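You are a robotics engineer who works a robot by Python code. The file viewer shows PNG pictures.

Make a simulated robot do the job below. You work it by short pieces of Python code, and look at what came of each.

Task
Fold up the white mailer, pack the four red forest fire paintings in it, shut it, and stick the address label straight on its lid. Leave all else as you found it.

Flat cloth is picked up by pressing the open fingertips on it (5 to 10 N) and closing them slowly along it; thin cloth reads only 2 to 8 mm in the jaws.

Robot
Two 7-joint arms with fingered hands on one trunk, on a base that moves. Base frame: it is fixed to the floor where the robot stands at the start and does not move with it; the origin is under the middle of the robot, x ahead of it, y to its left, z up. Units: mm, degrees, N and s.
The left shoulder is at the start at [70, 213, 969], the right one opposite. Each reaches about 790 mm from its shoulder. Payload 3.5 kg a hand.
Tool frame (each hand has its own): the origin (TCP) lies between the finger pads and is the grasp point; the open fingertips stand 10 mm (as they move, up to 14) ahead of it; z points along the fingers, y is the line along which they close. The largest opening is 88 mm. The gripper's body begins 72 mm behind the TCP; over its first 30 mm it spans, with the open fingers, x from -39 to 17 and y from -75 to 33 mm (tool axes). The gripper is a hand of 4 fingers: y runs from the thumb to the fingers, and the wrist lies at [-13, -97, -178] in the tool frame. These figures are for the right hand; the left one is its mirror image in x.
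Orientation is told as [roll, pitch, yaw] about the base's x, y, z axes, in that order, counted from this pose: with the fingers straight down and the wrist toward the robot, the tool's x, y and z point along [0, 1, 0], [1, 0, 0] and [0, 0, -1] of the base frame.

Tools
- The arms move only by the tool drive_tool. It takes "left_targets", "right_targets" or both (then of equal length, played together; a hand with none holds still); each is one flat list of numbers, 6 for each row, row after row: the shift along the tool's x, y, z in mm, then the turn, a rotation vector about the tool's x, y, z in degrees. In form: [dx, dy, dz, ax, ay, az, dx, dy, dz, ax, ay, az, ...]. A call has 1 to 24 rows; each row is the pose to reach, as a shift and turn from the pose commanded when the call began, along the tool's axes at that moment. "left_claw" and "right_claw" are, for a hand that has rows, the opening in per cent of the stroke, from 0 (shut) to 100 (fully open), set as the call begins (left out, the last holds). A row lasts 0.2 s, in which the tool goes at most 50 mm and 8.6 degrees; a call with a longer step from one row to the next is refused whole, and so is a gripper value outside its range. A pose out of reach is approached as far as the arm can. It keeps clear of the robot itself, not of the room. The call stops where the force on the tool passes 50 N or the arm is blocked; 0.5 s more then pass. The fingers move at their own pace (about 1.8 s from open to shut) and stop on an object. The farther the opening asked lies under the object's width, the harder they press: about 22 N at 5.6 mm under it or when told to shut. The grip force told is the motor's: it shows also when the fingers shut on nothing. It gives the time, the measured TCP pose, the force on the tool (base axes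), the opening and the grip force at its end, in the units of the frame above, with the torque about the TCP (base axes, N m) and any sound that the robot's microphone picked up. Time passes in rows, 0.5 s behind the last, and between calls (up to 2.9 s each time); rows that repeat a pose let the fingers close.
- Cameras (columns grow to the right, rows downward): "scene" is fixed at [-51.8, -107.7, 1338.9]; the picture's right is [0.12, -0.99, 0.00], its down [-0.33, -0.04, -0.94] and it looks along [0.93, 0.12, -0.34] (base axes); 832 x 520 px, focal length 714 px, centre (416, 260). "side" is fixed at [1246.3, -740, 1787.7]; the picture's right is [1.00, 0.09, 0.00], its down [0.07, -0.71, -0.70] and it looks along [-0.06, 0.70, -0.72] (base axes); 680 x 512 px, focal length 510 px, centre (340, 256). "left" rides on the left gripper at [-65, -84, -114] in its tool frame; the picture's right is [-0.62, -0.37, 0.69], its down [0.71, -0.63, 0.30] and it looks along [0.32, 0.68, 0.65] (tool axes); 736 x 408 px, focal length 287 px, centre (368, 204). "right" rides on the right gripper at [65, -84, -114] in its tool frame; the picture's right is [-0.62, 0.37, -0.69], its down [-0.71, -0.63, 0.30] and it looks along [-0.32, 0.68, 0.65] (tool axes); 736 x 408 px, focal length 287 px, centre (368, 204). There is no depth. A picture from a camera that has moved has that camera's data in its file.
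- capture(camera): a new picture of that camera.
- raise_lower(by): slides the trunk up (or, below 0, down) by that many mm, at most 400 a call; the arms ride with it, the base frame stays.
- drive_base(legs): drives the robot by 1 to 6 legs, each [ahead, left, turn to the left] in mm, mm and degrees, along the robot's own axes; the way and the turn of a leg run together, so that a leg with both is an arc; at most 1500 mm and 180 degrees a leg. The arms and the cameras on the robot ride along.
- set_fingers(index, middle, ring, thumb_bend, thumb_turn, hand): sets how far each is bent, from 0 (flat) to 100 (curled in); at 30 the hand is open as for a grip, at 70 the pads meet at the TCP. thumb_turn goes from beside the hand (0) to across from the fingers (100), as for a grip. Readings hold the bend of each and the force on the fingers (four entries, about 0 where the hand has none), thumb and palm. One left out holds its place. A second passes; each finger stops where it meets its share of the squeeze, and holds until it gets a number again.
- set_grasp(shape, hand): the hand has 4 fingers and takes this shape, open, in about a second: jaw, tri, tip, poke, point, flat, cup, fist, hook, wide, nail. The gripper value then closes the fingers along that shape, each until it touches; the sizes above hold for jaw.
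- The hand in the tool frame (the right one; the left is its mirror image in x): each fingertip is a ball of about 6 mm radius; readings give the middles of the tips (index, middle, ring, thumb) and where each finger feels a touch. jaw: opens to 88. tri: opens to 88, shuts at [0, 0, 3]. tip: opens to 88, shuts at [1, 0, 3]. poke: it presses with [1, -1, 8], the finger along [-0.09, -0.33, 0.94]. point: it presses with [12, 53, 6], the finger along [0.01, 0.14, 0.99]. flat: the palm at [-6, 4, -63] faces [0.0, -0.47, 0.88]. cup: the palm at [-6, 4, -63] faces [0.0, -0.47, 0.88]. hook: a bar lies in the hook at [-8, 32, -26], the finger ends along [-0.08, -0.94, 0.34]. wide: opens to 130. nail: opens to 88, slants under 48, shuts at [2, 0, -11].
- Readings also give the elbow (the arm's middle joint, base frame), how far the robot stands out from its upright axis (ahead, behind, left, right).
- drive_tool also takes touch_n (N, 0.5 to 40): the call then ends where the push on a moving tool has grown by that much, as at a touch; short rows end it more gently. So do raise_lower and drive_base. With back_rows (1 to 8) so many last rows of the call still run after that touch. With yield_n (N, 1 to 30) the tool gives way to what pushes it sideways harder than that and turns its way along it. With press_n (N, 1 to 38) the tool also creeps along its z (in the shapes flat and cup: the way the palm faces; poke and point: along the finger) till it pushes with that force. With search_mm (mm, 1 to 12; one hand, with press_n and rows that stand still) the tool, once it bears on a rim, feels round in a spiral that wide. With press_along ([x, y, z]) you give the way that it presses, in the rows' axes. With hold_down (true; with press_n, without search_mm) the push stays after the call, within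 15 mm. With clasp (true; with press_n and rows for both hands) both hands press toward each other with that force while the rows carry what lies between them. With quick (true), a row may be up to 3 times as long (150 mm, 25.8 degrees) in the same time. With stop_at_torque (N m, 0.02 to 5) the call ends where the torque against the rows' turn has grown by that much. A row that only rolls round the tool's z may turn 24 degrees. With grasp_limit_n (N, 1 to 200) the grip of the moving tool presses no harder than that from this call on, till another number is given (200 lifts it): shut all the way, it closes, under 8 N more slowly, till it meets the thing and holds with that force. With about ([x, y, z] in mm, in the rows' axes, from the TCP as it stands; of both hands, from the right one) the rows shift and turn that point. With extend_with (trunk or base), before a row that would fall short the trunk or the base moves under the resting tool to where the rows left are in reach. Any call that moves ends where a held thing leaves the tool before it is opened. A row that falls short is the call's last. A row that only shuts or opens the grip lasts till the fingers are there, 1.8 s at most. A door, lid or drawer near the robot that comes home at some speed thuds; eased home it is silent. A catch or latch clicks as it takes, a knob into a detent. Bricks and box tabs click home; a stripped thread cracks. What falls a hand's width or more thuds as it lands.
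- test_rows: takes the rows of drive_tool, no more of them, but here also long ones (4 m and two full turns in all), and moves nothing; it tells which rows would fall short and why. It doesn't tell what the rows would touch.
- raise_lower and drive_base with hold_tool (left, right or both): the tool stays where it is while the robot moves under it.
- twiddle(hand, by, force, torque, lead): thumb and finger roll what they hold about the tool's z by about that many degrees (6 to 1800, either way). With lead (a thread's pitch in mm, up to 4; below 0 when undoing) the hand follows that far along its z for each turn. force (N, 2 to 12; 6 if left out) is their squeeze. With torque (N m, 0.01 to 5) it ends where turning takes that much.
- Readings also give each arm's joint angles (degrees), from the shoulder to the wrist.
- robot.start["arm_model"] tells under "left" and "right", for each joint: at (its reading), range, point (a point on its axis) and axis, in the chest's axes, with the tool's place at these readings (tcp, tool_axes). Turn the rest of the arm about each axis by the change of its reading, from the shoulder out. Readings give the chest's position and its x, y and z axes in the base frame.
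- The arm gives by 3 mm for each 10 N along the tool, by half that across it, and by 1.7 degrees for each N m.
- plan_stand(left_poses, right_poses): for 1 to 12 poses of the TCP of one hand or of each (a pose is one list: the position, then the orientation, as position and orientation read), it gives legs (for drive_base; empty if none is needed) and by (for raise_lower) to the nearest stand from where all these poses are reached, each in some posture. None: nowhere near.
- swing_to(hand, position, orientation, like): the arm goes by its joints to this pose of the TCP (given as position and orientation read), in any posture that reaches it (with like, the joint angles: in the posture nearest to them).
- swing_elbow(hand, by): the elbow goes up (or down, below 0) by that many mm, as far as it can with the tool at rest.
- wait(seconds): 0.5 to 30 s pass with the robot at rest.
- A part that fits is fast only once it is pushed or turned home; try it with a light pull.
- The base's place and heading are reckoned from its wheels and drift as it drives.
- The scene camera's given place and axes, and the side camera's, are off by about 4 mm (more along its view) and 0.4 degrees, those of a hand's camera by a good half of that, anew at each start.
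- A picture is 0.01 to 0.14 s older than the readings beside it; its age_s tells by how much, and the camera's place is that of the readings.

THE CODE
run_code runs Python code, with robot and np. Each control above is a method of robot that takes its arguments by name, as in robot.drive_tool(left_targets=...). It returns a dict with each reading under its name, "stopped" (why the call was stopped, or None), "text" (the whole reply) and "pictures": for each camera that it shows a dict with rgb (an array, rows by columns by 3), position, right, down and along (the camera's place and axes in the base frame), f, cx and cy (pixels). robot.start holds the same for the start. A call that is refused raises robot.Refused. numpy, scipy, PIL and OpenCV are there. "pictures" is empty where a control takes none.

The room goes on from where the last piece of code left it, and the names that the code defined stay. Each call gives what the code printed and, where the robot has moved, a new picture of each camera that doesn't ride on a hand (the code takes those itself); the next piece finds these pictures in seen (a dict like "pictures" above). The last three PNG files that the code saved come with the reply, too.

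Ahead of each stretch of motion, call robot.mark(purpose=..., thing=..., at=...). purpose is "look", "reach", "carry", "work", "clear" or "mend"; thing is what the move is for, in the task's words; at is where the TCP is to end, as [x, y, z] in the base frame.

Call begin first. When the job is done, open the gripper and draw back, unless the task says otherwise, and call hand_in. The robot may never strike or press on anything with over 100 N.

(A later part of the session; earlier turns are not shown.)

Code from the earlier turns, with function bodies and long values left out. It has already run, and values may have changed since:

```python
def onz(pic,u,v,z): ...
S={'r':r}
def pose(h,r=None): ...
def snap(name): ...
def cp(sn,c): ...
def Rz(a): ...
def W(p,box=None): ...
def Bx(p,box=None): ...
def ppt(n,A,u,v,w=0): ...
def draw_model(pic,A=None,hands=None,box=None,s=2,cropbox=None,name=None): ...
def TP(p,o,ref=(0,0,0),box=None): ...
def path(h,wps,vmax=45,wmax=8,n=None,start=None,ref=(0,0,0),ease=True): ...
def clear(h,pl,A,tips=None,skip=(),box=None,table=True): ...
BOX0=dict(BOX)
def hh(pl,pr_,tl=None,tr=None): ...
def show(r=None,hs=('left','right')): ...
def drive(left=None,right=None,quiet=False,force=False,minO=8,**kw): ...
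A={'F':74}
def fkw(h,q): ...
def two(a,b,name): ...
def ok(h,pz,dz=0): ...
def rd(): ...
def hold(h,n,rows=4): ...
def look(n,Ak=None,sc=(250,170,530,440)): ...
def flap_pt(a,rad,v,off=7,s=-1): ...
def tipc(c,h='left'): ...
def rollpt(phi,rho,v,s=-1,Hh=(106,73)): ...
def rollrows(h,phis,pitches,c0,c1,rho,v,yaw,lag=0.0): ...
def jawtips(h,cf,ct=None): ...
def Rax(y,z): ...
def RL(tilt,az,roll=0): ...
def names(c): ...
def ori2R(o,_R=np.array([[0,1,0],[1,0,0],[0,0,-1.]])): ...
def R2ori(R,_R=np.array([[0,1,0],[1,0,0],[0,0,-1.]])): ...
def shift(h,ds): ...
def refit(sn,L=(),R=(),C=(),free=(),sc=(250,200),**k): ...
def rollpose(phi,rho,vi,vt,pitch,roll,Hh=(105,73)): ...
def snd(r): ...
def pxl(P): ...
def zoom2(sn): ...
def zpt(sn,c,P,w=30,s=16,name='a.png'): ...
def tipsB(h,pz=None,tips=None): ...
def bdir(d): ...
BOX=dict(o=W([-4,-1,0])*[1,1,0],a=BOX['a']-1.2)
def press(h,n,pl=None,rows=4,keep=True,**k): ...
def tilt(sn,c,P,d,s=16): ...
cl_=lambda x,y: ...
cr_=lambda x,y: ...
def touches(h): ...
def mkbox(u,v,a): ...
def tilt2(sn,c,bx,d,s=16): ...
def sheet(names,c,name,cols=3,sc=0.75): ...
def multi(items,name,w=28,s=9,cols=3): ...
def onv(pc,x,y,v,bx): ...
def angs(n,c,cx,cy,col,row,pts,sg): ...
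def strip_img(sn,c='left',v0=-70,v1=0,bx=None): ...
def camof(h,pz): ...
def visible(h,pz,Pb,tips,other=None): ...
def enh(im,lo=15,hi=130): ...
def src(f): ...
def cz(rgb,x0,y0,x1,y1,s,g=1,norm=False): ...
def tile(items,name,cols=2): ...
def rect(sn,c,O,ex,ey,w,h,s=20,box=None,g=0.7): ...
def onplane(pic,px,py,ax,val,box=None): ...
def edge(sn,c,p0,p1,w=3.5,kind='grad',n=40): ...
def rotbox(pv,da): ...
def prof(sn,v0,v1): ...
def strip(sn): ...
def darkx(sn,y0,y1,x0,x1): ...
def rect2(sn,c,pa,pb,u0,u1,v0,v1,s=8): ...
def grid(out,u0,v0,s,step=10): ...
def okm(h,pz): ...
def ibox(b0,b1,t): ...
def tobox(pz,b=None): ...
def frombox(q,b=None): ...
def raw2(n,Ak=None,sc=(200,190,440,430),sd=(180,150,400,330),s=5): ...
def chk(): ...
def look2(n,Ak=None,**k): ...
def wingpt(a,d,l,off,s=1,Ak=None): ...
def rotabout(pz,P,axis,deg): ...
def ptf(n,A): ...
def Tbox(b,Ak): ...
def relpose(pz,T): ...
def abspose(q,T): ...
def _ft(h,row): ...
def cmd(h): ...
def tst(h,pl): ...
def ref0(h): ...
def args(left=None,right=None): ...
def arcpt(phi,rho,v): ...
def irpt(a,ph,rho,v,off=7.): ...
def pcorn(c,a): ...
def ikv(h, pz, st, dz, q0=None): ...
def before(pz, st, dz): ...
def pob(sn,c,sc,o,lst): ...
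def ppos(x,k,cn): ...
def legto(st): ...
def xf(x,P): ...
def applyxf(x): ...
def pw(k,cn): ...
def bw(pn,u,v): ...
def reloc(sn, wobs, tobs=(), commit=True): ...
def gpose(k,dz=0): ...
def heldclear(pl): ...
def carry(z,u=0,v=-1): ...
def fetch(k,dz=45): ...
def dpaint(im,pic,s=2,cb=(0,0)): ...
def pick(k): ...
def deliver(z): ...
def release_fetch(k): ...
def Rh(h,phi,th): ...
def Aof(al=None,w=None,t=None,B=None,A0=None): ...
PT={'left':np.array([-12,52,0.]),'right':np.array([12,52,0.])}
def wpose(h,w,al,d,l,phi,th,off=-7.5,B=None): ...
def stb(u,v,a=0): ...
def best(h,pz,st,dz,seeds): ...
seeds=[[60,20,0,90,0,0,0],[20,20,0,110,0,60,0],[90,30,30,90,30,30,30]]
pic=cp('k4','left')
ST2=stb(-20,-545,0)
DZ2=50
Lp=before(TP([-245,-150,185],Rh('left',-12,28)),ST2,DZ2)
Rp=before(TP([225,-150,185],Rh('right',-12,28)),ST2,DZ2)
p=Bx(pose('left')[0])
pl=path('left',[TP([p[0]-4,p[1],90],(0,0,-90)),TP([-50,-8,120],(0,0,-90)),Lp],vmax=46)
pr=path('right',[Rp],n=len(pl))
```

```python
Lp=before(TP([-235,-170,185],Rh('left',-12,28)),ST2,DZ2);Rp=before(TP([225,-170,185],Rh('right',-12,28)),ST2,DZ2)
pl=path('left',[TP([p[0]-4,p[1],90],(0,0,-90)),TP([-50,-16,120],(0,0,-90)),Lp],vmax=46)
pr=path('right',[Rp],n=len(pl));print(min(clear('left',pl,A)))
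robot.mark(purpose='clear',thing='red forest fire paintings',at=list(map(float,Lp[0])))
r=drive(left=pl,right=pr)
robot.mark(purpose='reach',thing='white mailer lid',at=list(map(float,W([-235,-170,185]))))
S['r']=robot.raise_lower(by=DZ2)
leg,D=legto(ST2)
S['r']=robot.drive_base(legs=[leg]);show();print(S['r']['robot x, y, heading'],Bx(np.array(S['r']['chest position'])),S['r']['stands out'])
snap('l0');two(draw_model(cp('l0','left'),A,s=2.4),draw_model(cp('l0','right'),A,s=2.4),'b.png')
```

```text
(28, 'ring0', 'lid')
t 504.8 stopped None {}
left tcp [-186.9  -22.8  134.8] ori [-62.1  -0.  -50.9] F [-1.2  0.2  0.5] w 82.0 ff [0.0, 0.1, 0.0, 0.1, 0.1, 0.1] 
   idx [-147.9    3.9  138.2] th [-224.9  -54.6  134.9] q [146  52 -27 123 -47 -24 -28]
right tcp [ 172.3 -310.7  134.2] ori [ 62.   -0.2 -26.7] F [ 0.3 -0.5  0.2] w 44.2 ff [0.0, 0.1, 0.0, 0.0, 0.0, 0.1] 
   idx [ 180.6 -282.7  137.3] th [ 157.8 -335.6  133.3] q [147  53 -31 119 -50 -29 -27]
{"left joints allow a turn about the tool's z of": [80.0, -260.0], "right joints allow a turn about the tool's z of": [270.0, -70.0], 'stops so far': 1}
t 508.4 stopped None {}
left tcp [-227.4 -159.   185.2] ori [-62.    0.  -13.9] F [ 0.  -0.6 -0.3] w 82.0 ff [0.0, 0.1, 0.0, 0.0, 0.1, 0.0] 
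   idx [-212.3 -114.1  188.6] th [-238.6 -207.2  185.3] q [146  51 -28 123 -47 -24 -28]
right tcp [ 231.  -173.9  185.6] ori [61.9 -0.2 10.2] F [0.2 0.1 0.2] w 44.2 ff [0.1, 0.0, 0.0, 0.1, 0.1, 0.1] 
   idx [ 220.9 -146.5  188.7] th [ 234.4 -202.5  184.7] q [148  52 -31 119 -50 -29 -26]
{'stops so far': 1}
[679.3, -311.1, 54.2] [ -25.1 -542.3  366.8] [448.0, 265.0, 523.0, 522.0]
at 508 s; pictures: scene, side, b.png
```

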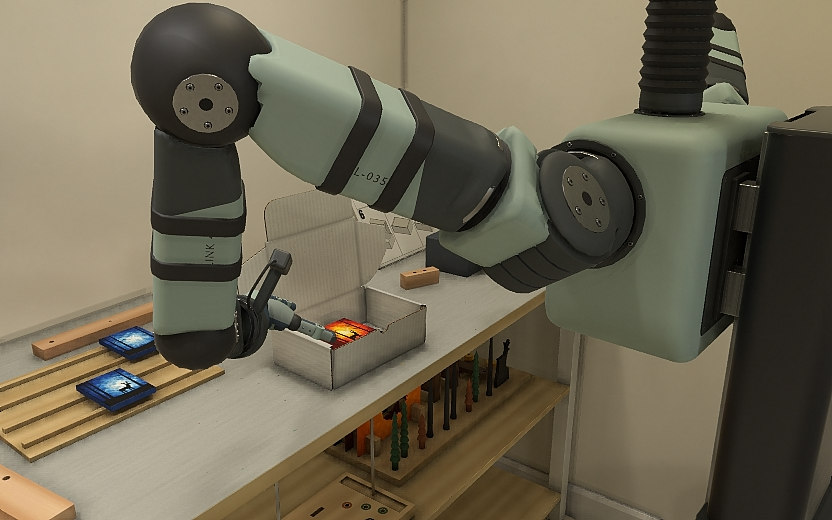

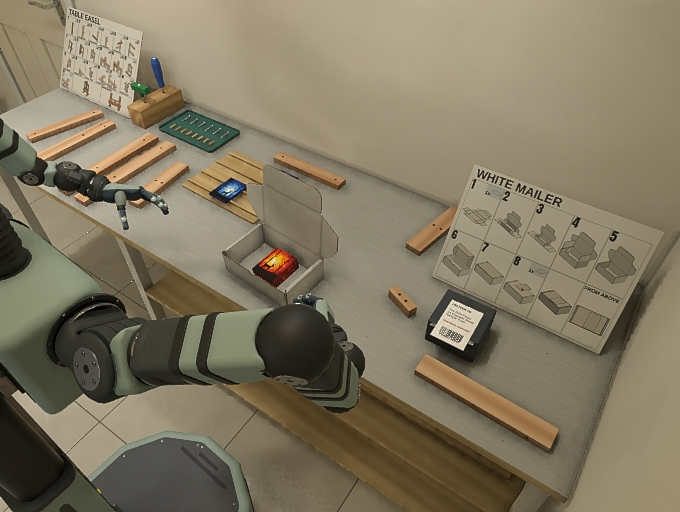

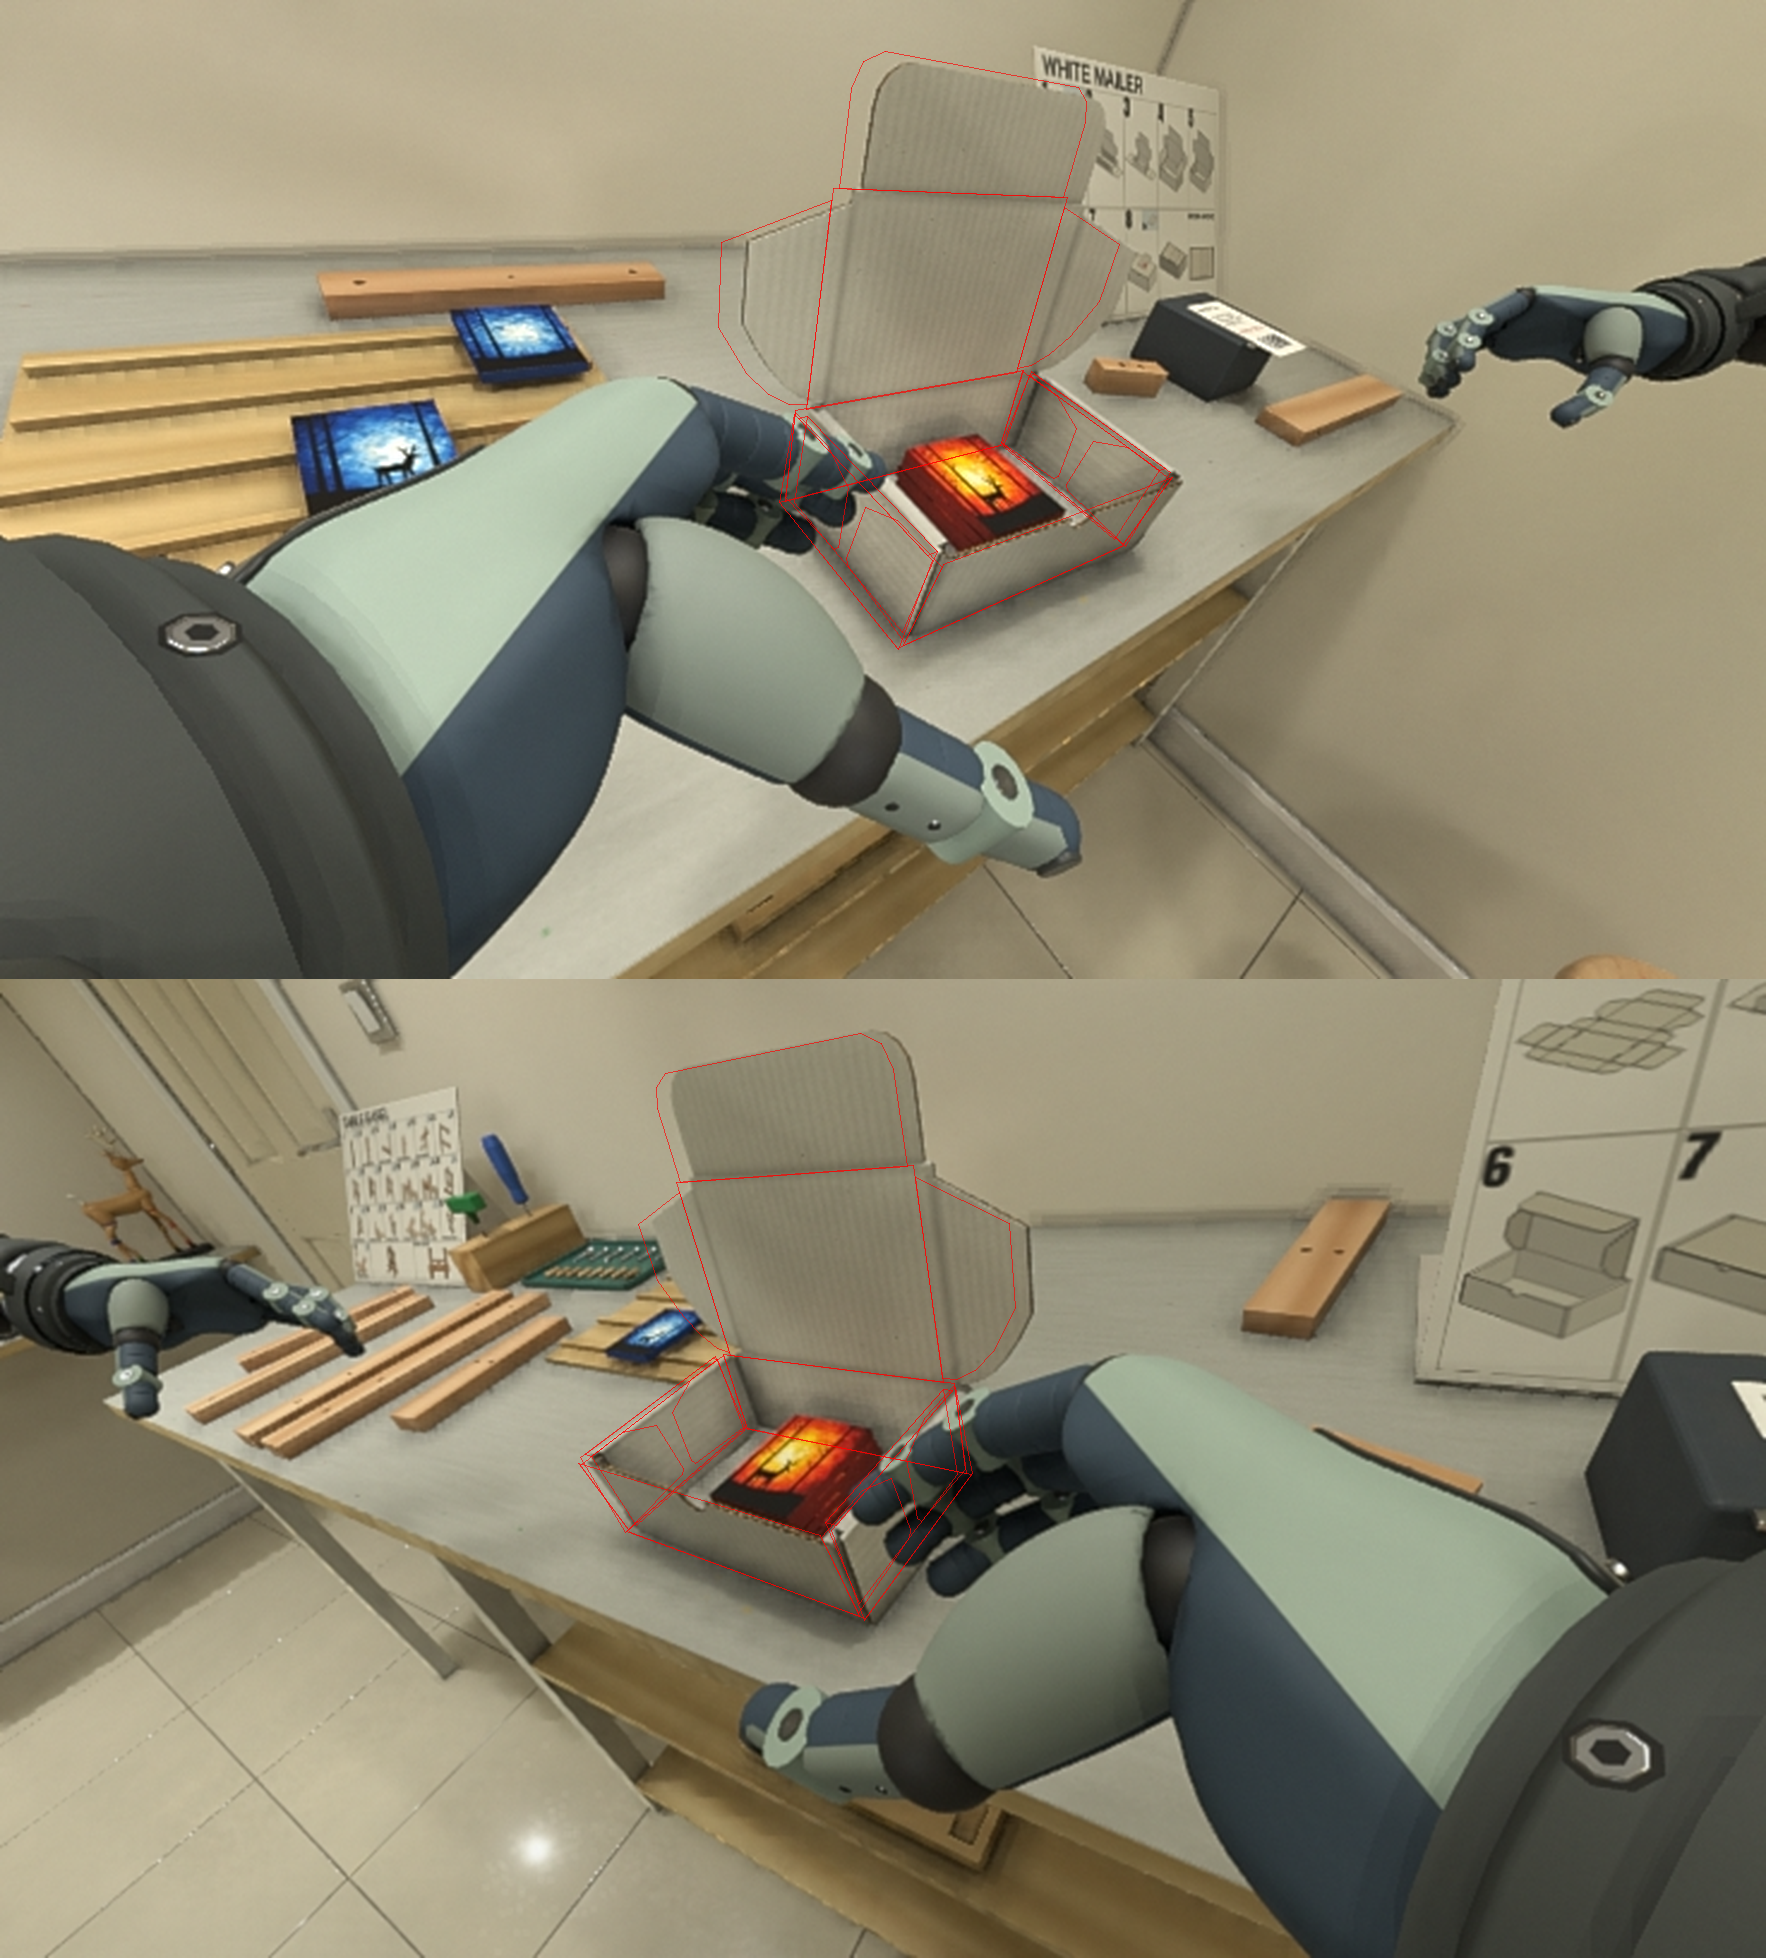

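```python
k=2.4
wo=[('left',P,x/k,y/k) for P,x,y in[(bw('wl',-158,238),746,240),(bw('wl',-158,194),742,323),(bw('lid',-97,266),856,190),(bw('base',-110,-68),908,644),(bw('base',110,-68),1133,545)]]
wo+=[('right',P,x/k,y/k) for P,x,y in[(bw('wr',158,238),1029,248),(bw('wr',158,194),1033,334),(bw('lid',97,266),934,184),(bw('lid',-97,266),690,202),(bw('base',110,-68),869,643),(bw('base',-110,-68),632,552),(bw('wl',-158,238),650,242)]]
reloc('l0',wo,[('side','left',3,125.5,226),('scene','left',3,330,338)])
robot.mark(purpose='reach',thing='white mailer lid',at=list(map(float,W([-135,95,160]))))
S['r']=robot.set_grasp(shape='point',hand='left');S['r']=robot.set_grasp(shape='point',hand='right')
print(S['r']['left_fingertips'],S['r']['right_fingertips'],S['r']['left_bend'],S['r']['right_bend'])
snap('l1');hs=[('left',S['r']),('right',S['r'])]
two(draw_model(cp('l1','left'),A,hands=hs,s=2.4),draw_model(cp('l1','right'),A,hands=hs,s=2.4),'b.png')
draw_model(cp('l1','side'),A,hands=hs,s=5,cropbox=(60,140,360,330),name='c.png')
```

```text
[11.4 -3.7 -1.7] [-0.8 -0.1 -1.1 -0.3 -1.1 -0.9 -0.2 -1.8  2.2 -0.1 -0.1  0.6  0.2  0.6 -1.   1.6  0.5  0.1  2.6  3.1  1.3  0.2  1.1  0.7  3.4  0.1 -0.9 -3.2]
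[[-11.7, 53.0, -0.2], [7.6, -6.1, -48.3], [20.9, -8.4, -51.6], [-15.0, 26.2, -23.7]] [[10.8, 55.2, -2.3], [-7.8, -7.2, -43.4], [-20.4, -9.2, -48.8], [14.4, 27.9, -21.7]] [28.0, 100.0, 100.0, 98.0, 87.0] [26.0, 97.0, 96.0, 96.0, 59.0]
at 512 s; pictures: scene, side, b.png, c.png
```

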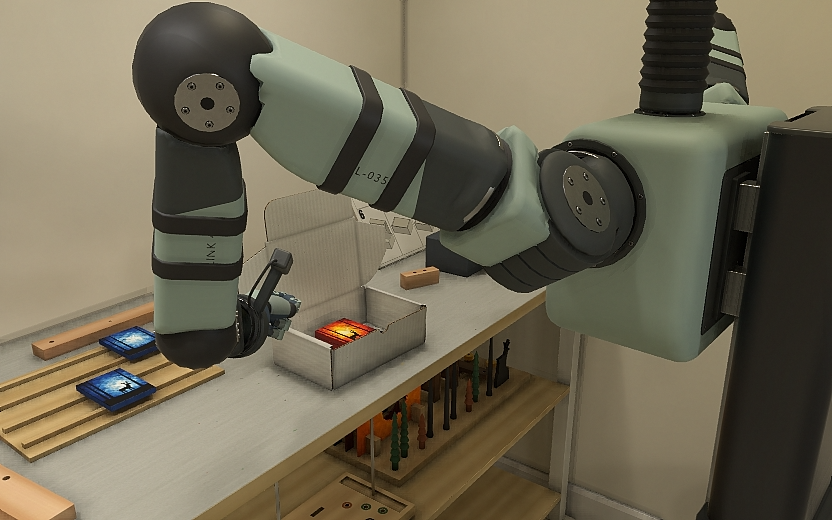

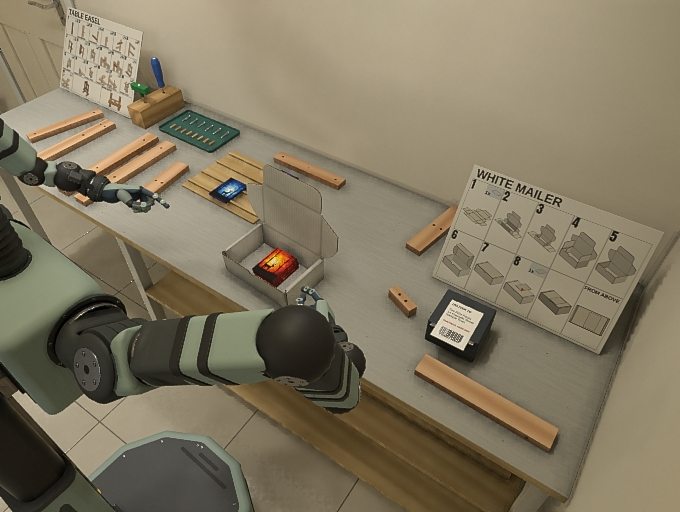

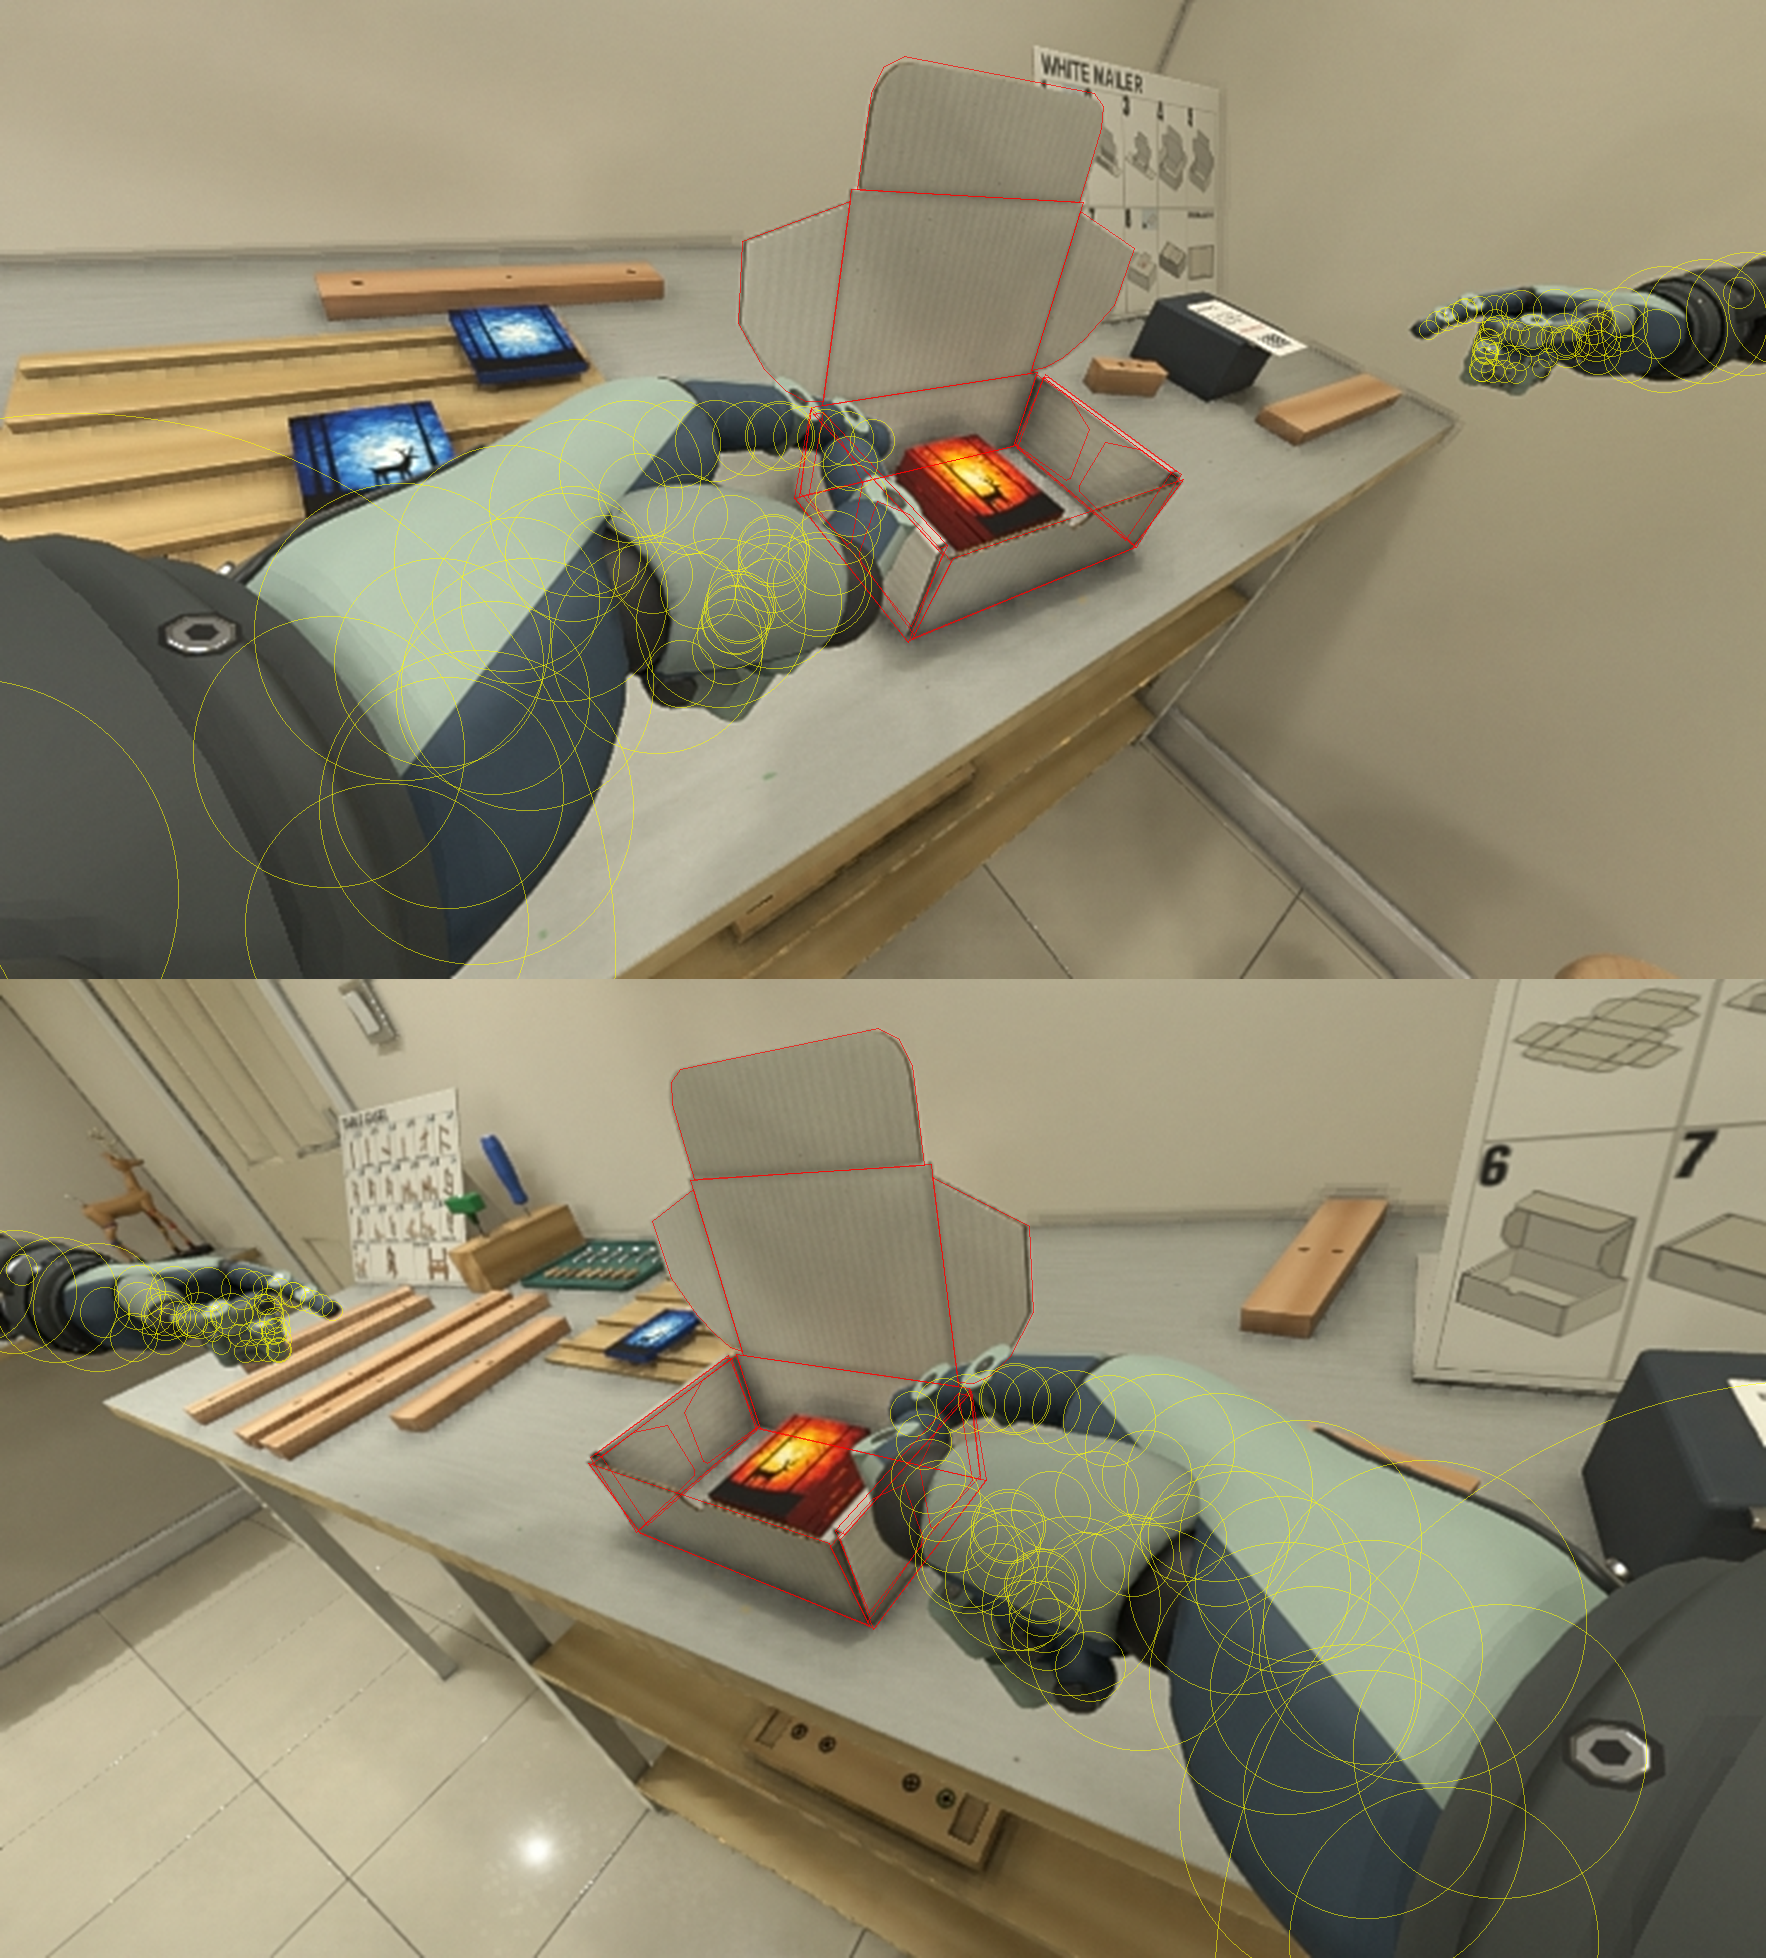

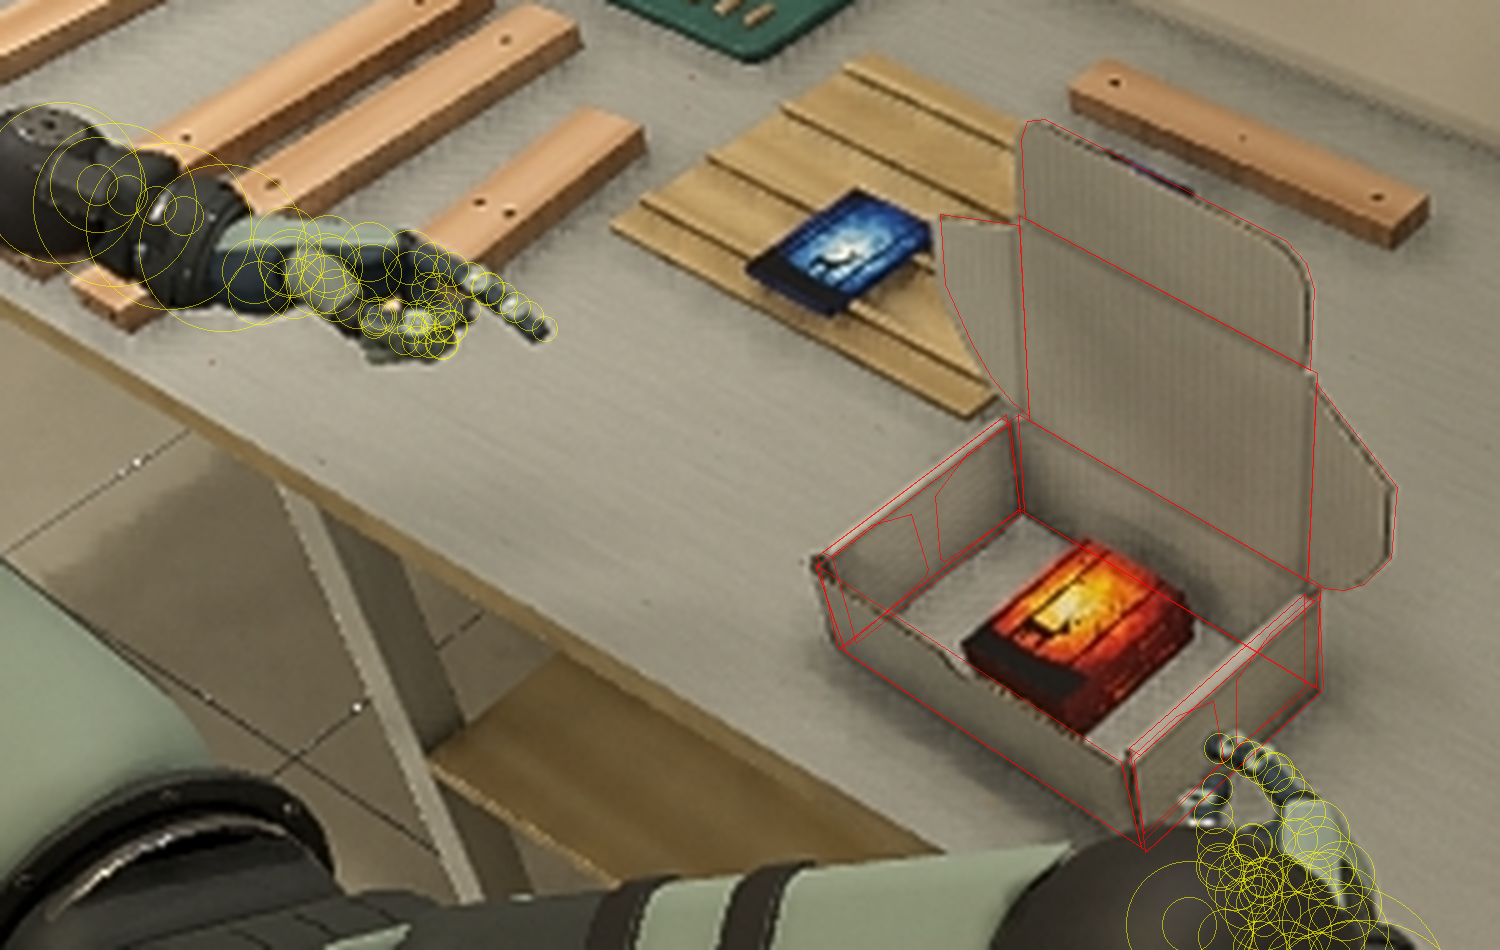

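```python
PT={'left':np.array([-11.7,53,-.2]),'right':np.array([11.7,53,-.2])}
tP={'left':S['r']['left_fingertips'],'right':(np.array(S['r']['left_fingertips'])*[-1,1,1]).tolist()}
TH=25;LL=88;AL0=180-A['B']-A['lid'];print(AL0,A['wl'],A['wr'])
app={}
for h,s,w0 in(('left',-1,A['wl']),('right',1,A['wr'])):
    R0=Rh(h,-5,TH);P=wingpt(w0,43,136+LL,-13,s,A)
    app[h]=path(h,[TP([s*196,P[1]-30,P[2]+5],R0,ref=PT[h]),TP([s*182,P[1]+3,P[2]+1],R0,ref=PT[h]),TP(P,R0,ref=PT[h])],ref=PT[h],vmax=36,n=11)
    print(h,P,[(Bx(p+R@PT[h]).round().tolist(),c) for (p,R),c in zip(app[h],clear(h,app[h],A,tips=tP[h]))][4:])
print(robot.test_rows(**args(app['left'],app['right']))['text'][:300])
fold={};As=[]
for h in('left','right'):
    fold[h]=[];As=[]
    for f in np.linspace(0,1,9)[1:]:
        pz,Ak=wpose(h,98*f,AL0-(AL0-88)*f,43-4.5*f,LL,-5+25*f,TH);fold[h].append(pz);As.append(Ak)
    for al in np.linspace(88,38,8)[1:]:
        pz,Ak=wpose(h,98,al,38.5,LL,20,TH);fold[h].append(pz);As.append(Ak)
    print(h,clear(h,fold[h],As,tips=tP[h],skip=('idxT','idx')));print([ok(h,pz)[1:] for pz in fold[h]])
print(min(hh(fold['left'],fold['right'],tP['left'],tP['right'])))
```

```text
95.59867174707169 -1.9467645963690736 11.897419796095694
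left [-139.5   96.   155.9] [([-212.0, 3.0, 171.0], (91, 'idxT', 'wl')), ([-206.0, 28.0, 167.0], (67, 'idxT', 'wl')), ([-200.0, 53.0, 163.0], (45, 'idxT', 'wl')), ([-193.0, 78.0, 159.0], (28, 'idxT', 'wl')), ([-181.0, 100.0, 157.0], (21, 'idxT', 'wl')), ([-157.0, 102.0, 156.0], (10, 'idx', 'wl')), ([-140.0, 96.0, 156.0], (-1, 'idx', 'wl'))]
right [141.8  85.4 156.9] [([210.0, -3.0, 171.0], (83, 'idxT', 'wr')), ([206.0, 21.0, 167.0], (62, 'idxT', 'wr')), ([200.0, 44.0, 164.0], (43, 'idxT', 'wr')), ([192.0, 68.0, 160.0], (28, 'idxT', 'wr')), ([181.0, 89.0, 158.0], (25, 'idxT', 'wr')), ([159.0, 91.0, 157.0], (16, 'idxT', 'wr')), ([142.0, 85.0, 157.0], (4, 'idx', 'wr'))]
every row is in reach
left fingertips at the last pose, as now bent (base frame): [[958.0, 276.0, 957.0], [880.0, 265.0, 959.0], [872.0, 270.0, 949.0], [925.0, 268.0, 969.0]]
right fingertips at the last pose, as now bent (base frame): [[1183.0, 105.0, 958.0], [1191.0, 27.0, 958.0], [1197.0, 21.0, 9
left [(9, 'thT', 'wl'), (7, 'thT', 'wl'), (6, 'thT', 'wl'), (6, 'thT', 'wl'), (7, 'thT', 'wl'), (9, 'thT', 'wl'), (12, 'thT', 'wl'), (16, 'thT', 'wl'), (15, 'thT', 'wl'), (15, 'thT', 'wl'), (16, 'thT', 'wl'), (16, 'thT', 'wl'), (16, 'thT', 'wl'), (13, 'ring', 'ol'), (9, 'ring', 'ol')]
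[(0, 50), (0, 47), (0, 41), (0, 36), (0, 32), (0, 29), (0, 27), (0, 25), (0, 24), (0, 23), (0, 22), (0, 22), (0, 22), (0, 23), (0, 24)]
right [(9, 'thT', 'wr'), (7, 'thT', 'wr'), (6, 'thT', 'wr'), (6, 'thT', 'wr'), (7, 'thT', 'wr'), (9, 'thT', 'wr'), (12, 'thT', 'wr'), (16, 'thT', 'wr'), (15, 'thT', 'wr'), (15, 'thT', 'wr'), (16, 'thT', 'wr'), (16, 'thT', 'wr'), (16, 'thT', 'wr'), (13, 'ring', 'or'), (9, 'ring', 'or')]
[(0, 50), (0, 49), (0, 43), (0, 38), (0, 34), (0, 30), (0, 27), (0, 25), (0, 24), (0, 23), (0, 22), (0, 22), (0, 22), (0, 23), (0, 24)]
(186, 'idxT', 'idxT')
at 512 s; pictures: scene, side
```

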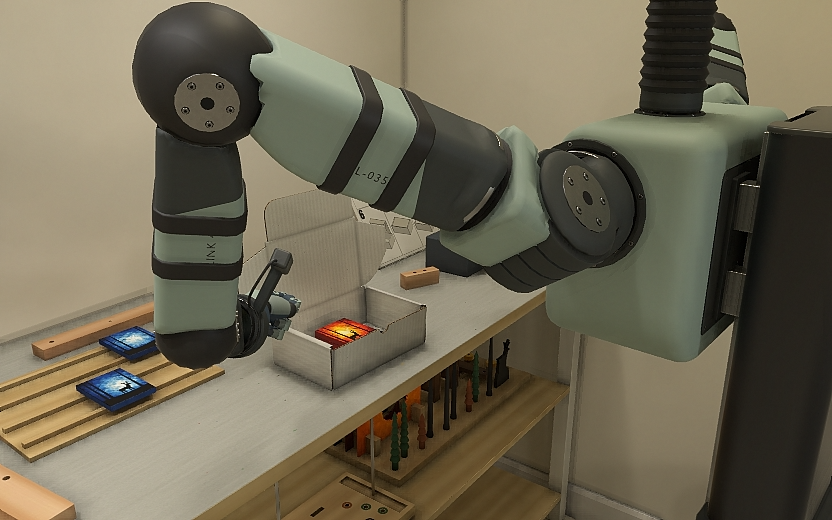

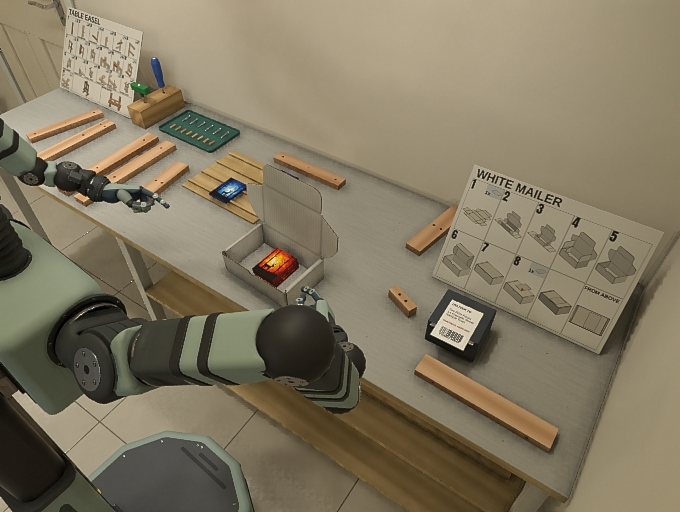

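```python
r=drive(left=app['left'],right=app['right'])
print(r['left_fingertips'],r['right_fingertips'])
def look3(n,Ak=None,hands=True):
    snap(n);Ak=Ak or A;hs=[('left',S['r']),('right',S['r'])] if hands else None
    two(draw_model(cp(n,'left'),Ak,s=2),draw_model(cp(n,'right'),Ak,s=2),'b.png')
    draw_model(cp(n,'side'),Ak,s=5,cropbox=(180,140,400,330),name='c.png');draw_model(cp(n,'scene'),Ak,s=5,cropbox=(220,170,460,410),name='a.png')
look3('l2')
```

```text
t 514.4 stopped None {}
left tcp [-148.8   45.   146.1] ori [-64.8   0.2  -4.9] F [ 0.  -0.2  0.2] w 0.1 ff [0.0, 0.0, 0.1, 0.1, 0.1, 0.1] 
   idx [-139.5   97.4  156.5] th [-161.6   72.4  169.6] q [105  37  21  83 -42 -12  -1]
right tcp [152.   33.4 145.2] ori [64.9 -0.1  4.9] F [-0.3  0.1 -0.3] w 80.6 ff [0.1, 0.1, 0.0, 0.0, 0.1, 0.0] 
   idx [142.7  85.4 156.2] th [163.6  60.1 168.6] q [105  42  19  82 -44 -17  -2]
{"left joints allow a turn about the tool's z of": [40.0, -130.0], "right joints allow a turn about the tool's z of": [130.0, -40.0], 'stops so far': 1}
[[-11.7, 53.0, -0.2], [7.6, -6.1, -48.3], [20.9, -8.4, -51.6], [-15.0, 26.2, -23.7]] [[12.0, 52.6, -0.3], [-7.6, -6.3, -47.8], [-20.9, -8.0, -53.2], [15.3, 25.6, -22.4]]
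at 514 s; pictures: scene, side, b.png, c.png, a.png
```

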